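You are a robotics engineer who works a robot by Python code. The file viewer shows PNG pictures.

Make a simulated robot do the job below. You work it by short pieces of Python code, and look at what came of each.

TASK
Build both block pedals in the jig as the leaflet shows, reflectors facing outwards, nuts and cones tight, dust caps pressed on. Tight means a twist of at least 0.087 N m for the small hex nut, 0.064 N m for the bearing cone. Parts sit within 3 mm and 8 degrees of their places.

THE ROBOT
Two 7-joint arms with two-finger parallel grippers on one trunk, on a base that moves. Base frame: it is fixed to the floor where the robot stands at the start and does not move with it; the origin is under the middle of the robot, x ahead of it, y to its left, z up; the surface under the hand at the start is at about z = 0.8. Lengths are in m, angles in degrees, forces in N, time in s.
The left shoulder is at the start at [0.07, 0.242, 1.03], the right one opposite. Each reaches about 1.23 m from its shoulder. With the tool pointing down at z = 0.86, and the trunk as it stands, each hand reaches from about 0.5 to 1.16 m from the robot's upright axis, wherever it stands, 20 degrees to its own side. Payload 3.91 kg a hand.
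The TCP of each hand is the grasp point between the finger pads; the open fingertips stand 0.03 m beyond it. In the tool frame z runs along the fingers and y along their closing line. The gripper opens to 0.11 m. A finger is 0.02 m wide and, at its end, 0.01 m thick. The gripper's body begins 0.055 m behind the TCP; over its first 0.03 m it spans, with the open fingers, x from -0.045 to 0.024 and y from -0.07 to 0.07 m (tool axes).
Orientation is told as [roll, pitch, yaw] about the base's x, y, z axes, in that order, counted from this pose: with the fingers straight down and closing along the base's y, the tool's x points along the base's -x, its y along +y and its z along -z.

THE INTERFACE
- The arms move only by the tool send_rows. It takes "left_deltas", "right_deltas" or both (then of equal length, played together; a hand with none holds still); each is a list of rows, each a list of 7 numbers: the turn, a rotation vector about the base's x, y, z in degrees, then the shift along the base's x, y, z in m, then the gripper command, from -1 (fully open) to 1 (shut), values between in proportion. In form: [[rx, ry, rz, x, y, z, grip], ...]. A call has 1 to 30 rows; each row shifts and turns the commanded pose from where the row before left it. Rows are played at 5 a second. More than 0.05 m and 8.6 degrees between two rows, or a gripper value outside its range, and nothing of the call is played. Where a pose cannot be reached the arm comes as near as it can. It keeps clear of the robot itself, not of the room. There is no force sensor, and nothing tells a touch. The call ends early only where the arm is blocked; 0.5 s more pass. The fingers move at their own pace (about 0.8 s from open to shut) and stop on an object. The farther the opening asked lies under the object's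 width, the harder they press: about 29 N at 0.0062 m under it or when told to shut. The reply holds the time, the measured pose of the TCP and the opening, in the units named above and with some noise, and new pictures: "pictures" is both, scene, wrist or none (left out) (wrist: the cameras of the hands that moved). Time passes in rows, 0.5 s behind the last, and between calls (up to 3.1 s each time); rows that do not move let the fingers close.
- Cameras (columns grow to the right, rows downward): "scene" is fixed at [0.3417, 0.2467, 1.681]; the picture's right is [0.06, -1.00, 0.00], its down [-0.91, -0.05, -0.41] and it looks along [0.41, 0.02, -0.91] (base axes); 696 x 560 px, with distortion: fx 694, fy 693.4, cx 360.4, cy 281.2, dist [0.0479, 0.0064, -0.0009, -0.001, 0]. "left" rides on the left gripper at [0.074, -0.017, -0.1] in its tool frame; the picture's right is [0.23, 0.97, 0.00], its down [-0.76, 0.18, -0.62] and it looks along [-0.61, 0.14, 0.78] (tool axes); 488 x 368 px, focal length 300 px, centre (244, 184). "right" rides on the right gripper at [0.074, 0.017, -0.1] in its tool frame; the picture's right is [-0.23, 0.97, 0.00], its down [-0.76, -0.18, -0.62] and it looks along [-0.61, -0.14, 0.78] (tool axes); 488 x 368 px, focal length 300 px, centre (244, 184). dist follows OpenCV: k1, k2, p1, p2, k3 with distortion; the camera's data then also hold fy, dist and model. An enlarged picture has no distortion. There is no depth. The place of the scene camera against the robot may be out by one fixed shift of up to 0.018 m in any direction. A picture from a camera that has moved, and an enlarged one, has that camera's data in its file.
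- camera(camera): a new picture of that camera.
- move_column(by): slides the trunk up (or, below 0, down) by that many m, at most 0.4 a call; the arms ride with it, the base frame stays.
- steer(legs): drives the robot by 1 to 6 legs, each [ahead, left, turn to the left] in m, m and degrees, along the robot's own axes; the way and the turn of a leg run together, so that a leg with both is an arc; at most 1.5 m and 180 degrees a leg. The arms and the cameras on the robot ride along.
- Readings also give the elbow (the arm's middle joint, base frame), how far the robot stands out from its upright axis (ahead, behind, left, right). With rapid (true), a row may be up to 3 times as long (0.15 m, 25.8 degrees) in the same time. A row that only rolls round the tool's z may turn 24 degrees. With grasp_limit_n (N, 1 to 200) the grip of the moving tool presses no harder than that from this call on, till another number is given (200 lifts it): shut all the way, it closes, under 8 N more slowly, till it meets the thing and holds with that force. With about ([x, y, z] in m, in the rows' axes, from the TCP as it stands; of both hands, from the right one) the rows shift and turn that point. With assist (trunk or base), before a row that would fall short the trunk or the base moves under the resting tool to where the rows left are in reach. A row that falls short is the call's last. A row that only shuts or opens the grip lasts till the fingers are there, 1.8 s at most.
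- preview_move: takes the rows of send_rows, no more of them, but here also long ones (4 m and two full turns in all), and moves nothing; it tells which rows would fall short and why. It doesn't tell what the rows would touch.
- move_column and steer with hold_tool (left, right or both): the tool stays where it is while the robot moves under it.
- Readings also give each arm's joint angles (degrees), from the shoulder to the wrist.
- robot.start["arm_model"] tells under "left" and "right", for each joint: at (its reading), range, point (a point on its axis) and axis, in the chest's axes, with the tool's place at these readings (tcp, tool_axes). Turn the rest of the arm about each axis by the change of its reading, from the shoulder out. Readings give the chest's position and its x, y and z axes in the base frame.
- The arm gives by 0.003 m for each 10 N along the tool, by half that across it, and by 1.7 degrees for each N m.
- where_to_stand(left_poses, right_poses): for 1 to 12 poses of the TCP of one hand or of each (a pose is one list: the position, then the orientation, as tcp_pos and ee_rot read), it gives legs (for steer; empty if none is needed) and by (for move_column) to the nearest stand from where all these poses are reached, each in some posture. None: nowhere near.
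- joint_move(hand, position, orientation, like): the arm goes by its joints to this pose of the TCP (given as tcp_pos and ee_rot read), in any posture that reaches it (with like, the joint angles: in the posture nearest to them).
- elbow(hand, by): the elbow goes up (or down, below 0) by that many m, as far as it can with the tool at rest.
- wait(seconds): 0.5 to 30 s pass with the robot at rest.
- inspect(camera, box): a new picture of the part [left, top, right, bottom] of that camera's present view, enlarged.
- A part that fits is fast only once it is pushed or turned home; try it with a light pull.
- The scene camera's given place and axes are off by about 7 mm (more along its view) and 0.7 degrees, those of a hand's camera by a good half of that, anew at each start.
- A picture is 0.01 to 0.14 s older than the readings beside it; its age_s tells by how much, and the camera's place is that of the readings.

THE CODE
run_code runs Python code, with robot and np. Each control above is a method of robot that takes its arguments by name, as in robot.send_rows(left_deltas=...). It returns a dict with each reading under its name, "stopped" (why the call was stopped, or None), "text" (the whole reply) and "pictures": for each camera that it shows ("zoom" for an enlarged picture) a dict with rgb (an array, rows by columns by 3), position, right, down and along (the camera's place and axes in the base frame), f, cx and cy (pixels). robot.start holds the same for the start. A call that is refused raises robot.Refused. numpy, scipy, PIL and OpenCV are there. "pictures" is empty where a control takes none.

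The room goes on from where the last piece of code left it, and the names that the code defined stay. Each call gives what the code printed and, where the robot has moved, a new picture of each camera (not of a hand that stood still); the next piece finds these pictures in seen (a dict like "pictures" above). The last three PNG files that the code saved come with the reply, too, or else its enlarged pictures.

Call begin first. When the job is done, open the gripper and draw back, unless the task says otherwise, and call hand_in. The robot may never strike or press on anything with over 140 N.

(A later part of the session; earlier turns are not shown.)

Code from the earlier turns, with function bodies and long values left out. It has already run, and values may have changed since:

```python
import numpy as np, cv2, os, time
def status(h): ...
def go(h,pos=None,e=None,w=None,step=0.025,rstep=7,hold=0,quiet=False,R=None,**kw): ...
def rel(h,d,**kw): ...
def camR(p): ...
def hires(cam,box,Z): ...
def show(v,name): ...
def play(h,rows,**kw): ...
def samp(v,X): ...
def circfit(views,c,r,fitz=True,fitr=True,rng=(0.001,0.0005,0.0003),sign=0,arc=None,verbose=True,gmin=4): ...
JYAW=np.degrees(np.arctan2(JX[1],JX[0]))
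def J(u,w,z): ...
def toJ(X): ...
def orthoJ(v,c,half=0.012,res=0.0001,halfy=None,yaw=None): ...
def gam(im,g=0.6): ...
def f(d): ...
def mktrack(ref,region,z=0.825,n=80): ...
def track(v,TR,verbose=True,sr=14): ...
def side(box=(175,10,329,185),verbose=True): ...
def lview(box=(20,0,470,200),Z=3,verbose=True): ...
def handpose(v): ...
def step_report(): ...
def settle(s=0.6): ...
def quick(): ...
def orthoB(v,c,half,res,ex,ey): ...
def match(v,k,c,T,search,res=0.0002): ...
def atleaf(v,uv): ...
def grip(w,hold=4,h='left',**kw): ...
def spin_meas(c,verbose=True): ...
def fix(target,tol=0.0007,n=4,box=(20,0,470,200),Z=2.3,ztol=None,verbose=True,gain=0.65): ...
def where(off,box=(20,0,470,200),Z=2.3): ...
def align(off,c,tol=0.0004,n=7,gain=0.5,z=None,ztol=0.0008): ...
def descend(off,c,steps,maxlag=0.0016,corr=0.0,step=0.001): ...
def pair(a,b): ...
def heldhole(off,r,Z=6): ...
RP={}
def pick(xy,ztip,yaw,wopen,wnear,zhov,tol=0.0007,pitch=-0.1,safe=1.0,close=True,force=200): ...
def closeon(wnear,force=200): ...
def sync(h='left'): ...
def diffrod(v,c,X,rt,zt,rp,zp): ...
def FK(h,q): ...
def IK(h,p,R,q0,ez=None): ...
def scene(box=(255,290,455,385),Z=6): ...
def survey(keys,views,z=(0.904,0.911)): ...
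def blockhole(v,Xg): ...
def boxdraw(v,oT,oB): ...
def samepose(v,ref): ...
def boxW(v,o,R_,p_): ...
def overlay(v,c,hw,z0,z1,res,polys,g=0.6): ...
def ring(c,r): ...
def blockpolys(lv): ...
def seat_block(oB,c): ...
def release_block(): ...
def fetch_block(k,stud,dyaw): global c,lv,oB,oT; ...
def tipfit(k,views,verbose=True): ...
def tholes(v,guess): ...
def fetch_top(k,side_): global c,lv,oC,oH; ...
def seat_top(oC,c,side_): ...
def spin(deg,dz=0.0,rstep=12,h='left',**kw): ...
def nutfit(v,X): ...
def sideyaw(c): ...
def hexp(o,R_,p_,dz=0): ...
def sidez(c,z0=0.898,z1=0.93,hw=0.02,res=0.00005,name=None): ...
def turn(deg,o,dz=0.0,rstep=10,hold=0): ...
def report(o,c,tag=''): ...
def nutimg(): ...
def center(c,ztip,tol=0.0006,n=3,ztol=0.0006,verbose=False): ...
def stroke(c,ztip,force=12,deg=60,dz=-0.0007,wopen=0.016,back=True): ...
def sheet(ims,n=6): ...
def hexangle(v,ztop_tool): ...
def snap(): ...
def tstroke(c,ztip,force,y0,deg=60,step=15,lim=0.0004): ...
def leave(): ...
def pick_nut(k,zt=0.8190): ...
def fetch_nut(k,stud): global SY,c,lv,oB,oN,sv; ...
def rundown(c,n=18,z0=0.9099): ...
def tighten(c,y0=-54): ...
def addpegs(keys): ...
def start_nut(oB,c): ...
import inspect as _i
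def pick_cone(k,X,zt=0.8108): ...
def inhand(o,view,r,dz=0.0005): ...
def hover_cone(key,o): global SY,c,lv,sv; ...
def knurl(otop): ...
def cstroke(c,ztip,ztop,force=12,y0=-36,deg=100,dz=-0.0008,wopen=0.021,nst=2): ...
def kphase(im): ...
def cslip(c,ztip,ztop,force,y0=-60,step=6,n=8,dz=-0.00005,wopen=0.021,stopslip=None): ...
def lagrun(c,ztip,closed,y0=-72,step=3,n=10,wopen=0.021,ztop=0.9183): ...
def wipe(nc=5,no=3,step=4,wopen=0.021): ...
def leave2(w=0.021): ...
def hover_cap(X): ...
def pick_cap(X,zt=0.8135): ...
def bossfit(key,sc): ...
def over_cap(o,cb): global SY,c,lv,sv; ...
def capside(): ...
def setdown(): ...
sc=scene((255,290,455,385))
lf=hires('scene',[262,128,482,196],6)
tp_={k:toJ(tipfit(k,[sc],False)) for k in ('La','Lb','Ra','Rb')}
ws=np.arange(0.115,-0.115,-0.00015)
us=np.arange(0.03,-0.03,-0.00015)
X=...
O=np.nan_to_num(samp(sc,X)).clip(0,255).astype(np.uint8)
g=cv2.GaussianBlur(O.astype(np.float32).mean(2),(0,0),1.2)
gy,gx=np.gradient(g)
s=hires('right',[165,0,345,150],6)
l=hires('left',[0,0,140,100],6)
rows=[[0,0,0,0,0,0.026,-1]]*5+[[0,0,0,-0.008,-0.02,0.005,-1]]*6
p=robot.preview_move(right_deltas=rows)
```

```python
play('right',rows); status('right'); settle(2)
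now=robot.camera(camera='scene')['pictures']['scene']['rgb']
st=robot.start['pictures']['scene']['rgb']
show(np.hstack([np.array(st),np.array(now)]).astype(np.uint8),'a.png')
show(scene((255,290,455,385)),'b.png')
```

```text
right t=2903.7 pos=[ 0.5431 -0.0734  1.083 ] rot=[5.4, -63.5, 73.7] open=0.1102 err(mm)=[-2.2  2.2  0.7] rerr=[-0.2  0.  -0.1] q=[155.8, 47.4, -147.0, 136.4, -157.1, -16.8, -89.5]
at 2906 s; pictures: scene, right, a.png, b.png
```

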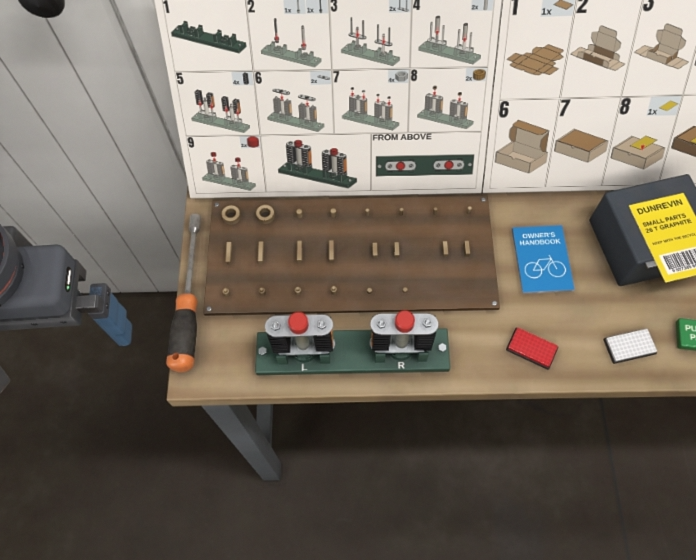

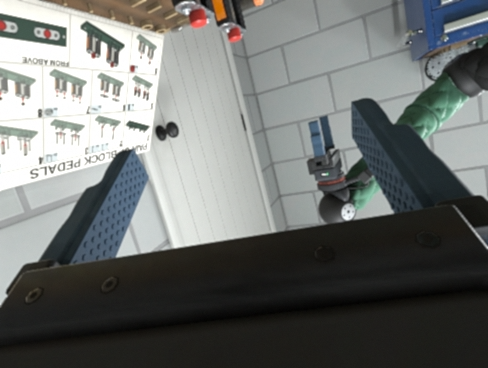

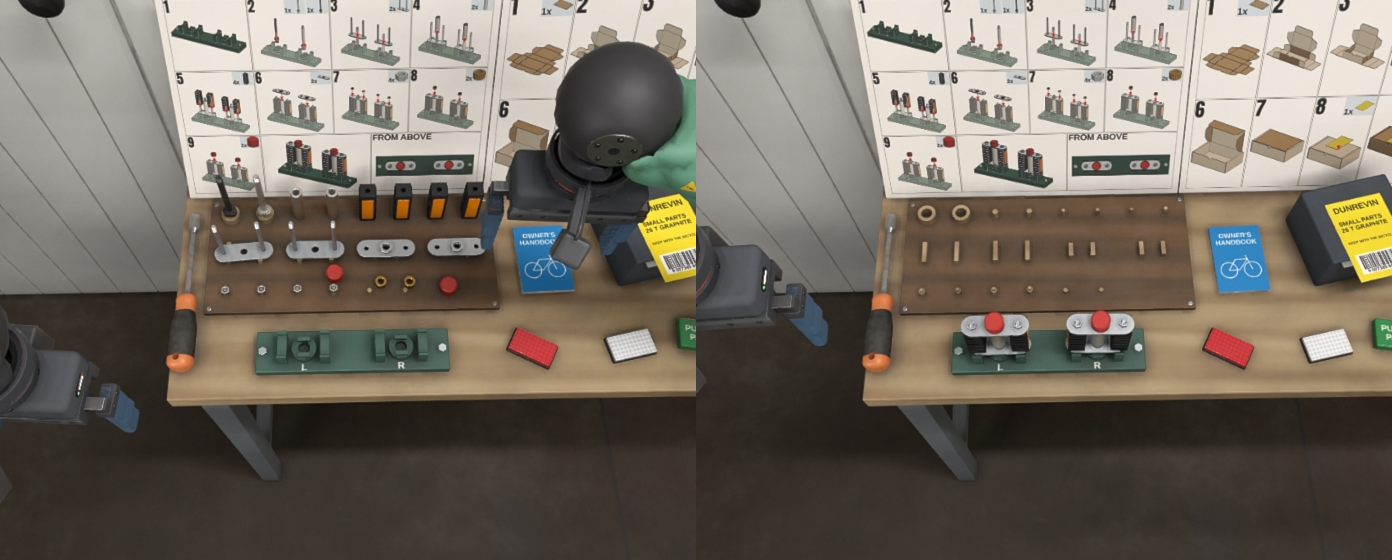

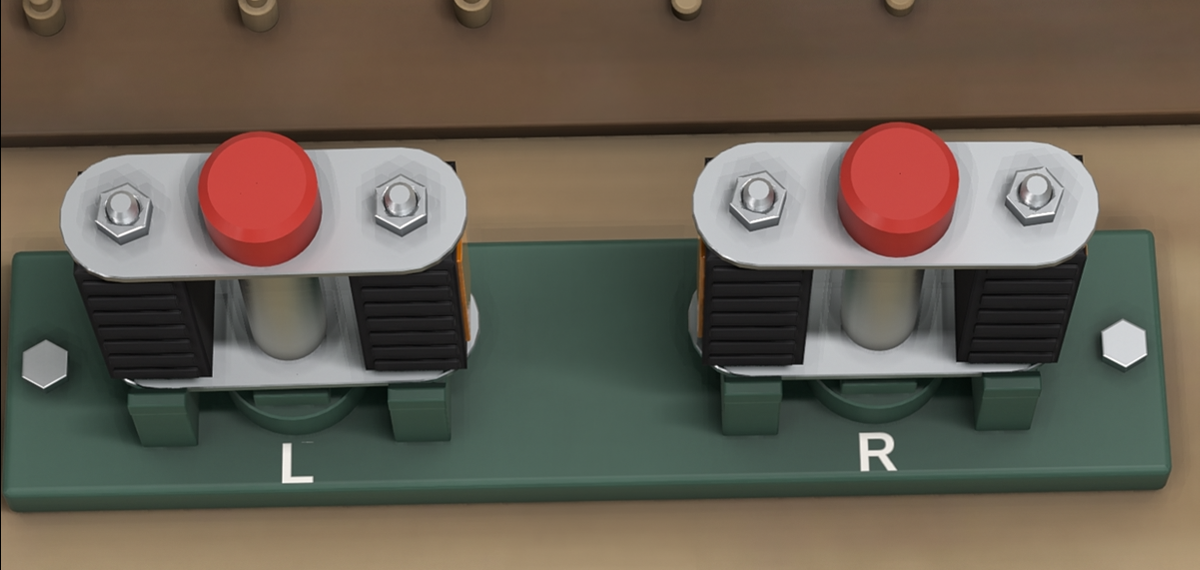

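Request:
hand_in()

```text
Handed in.
```

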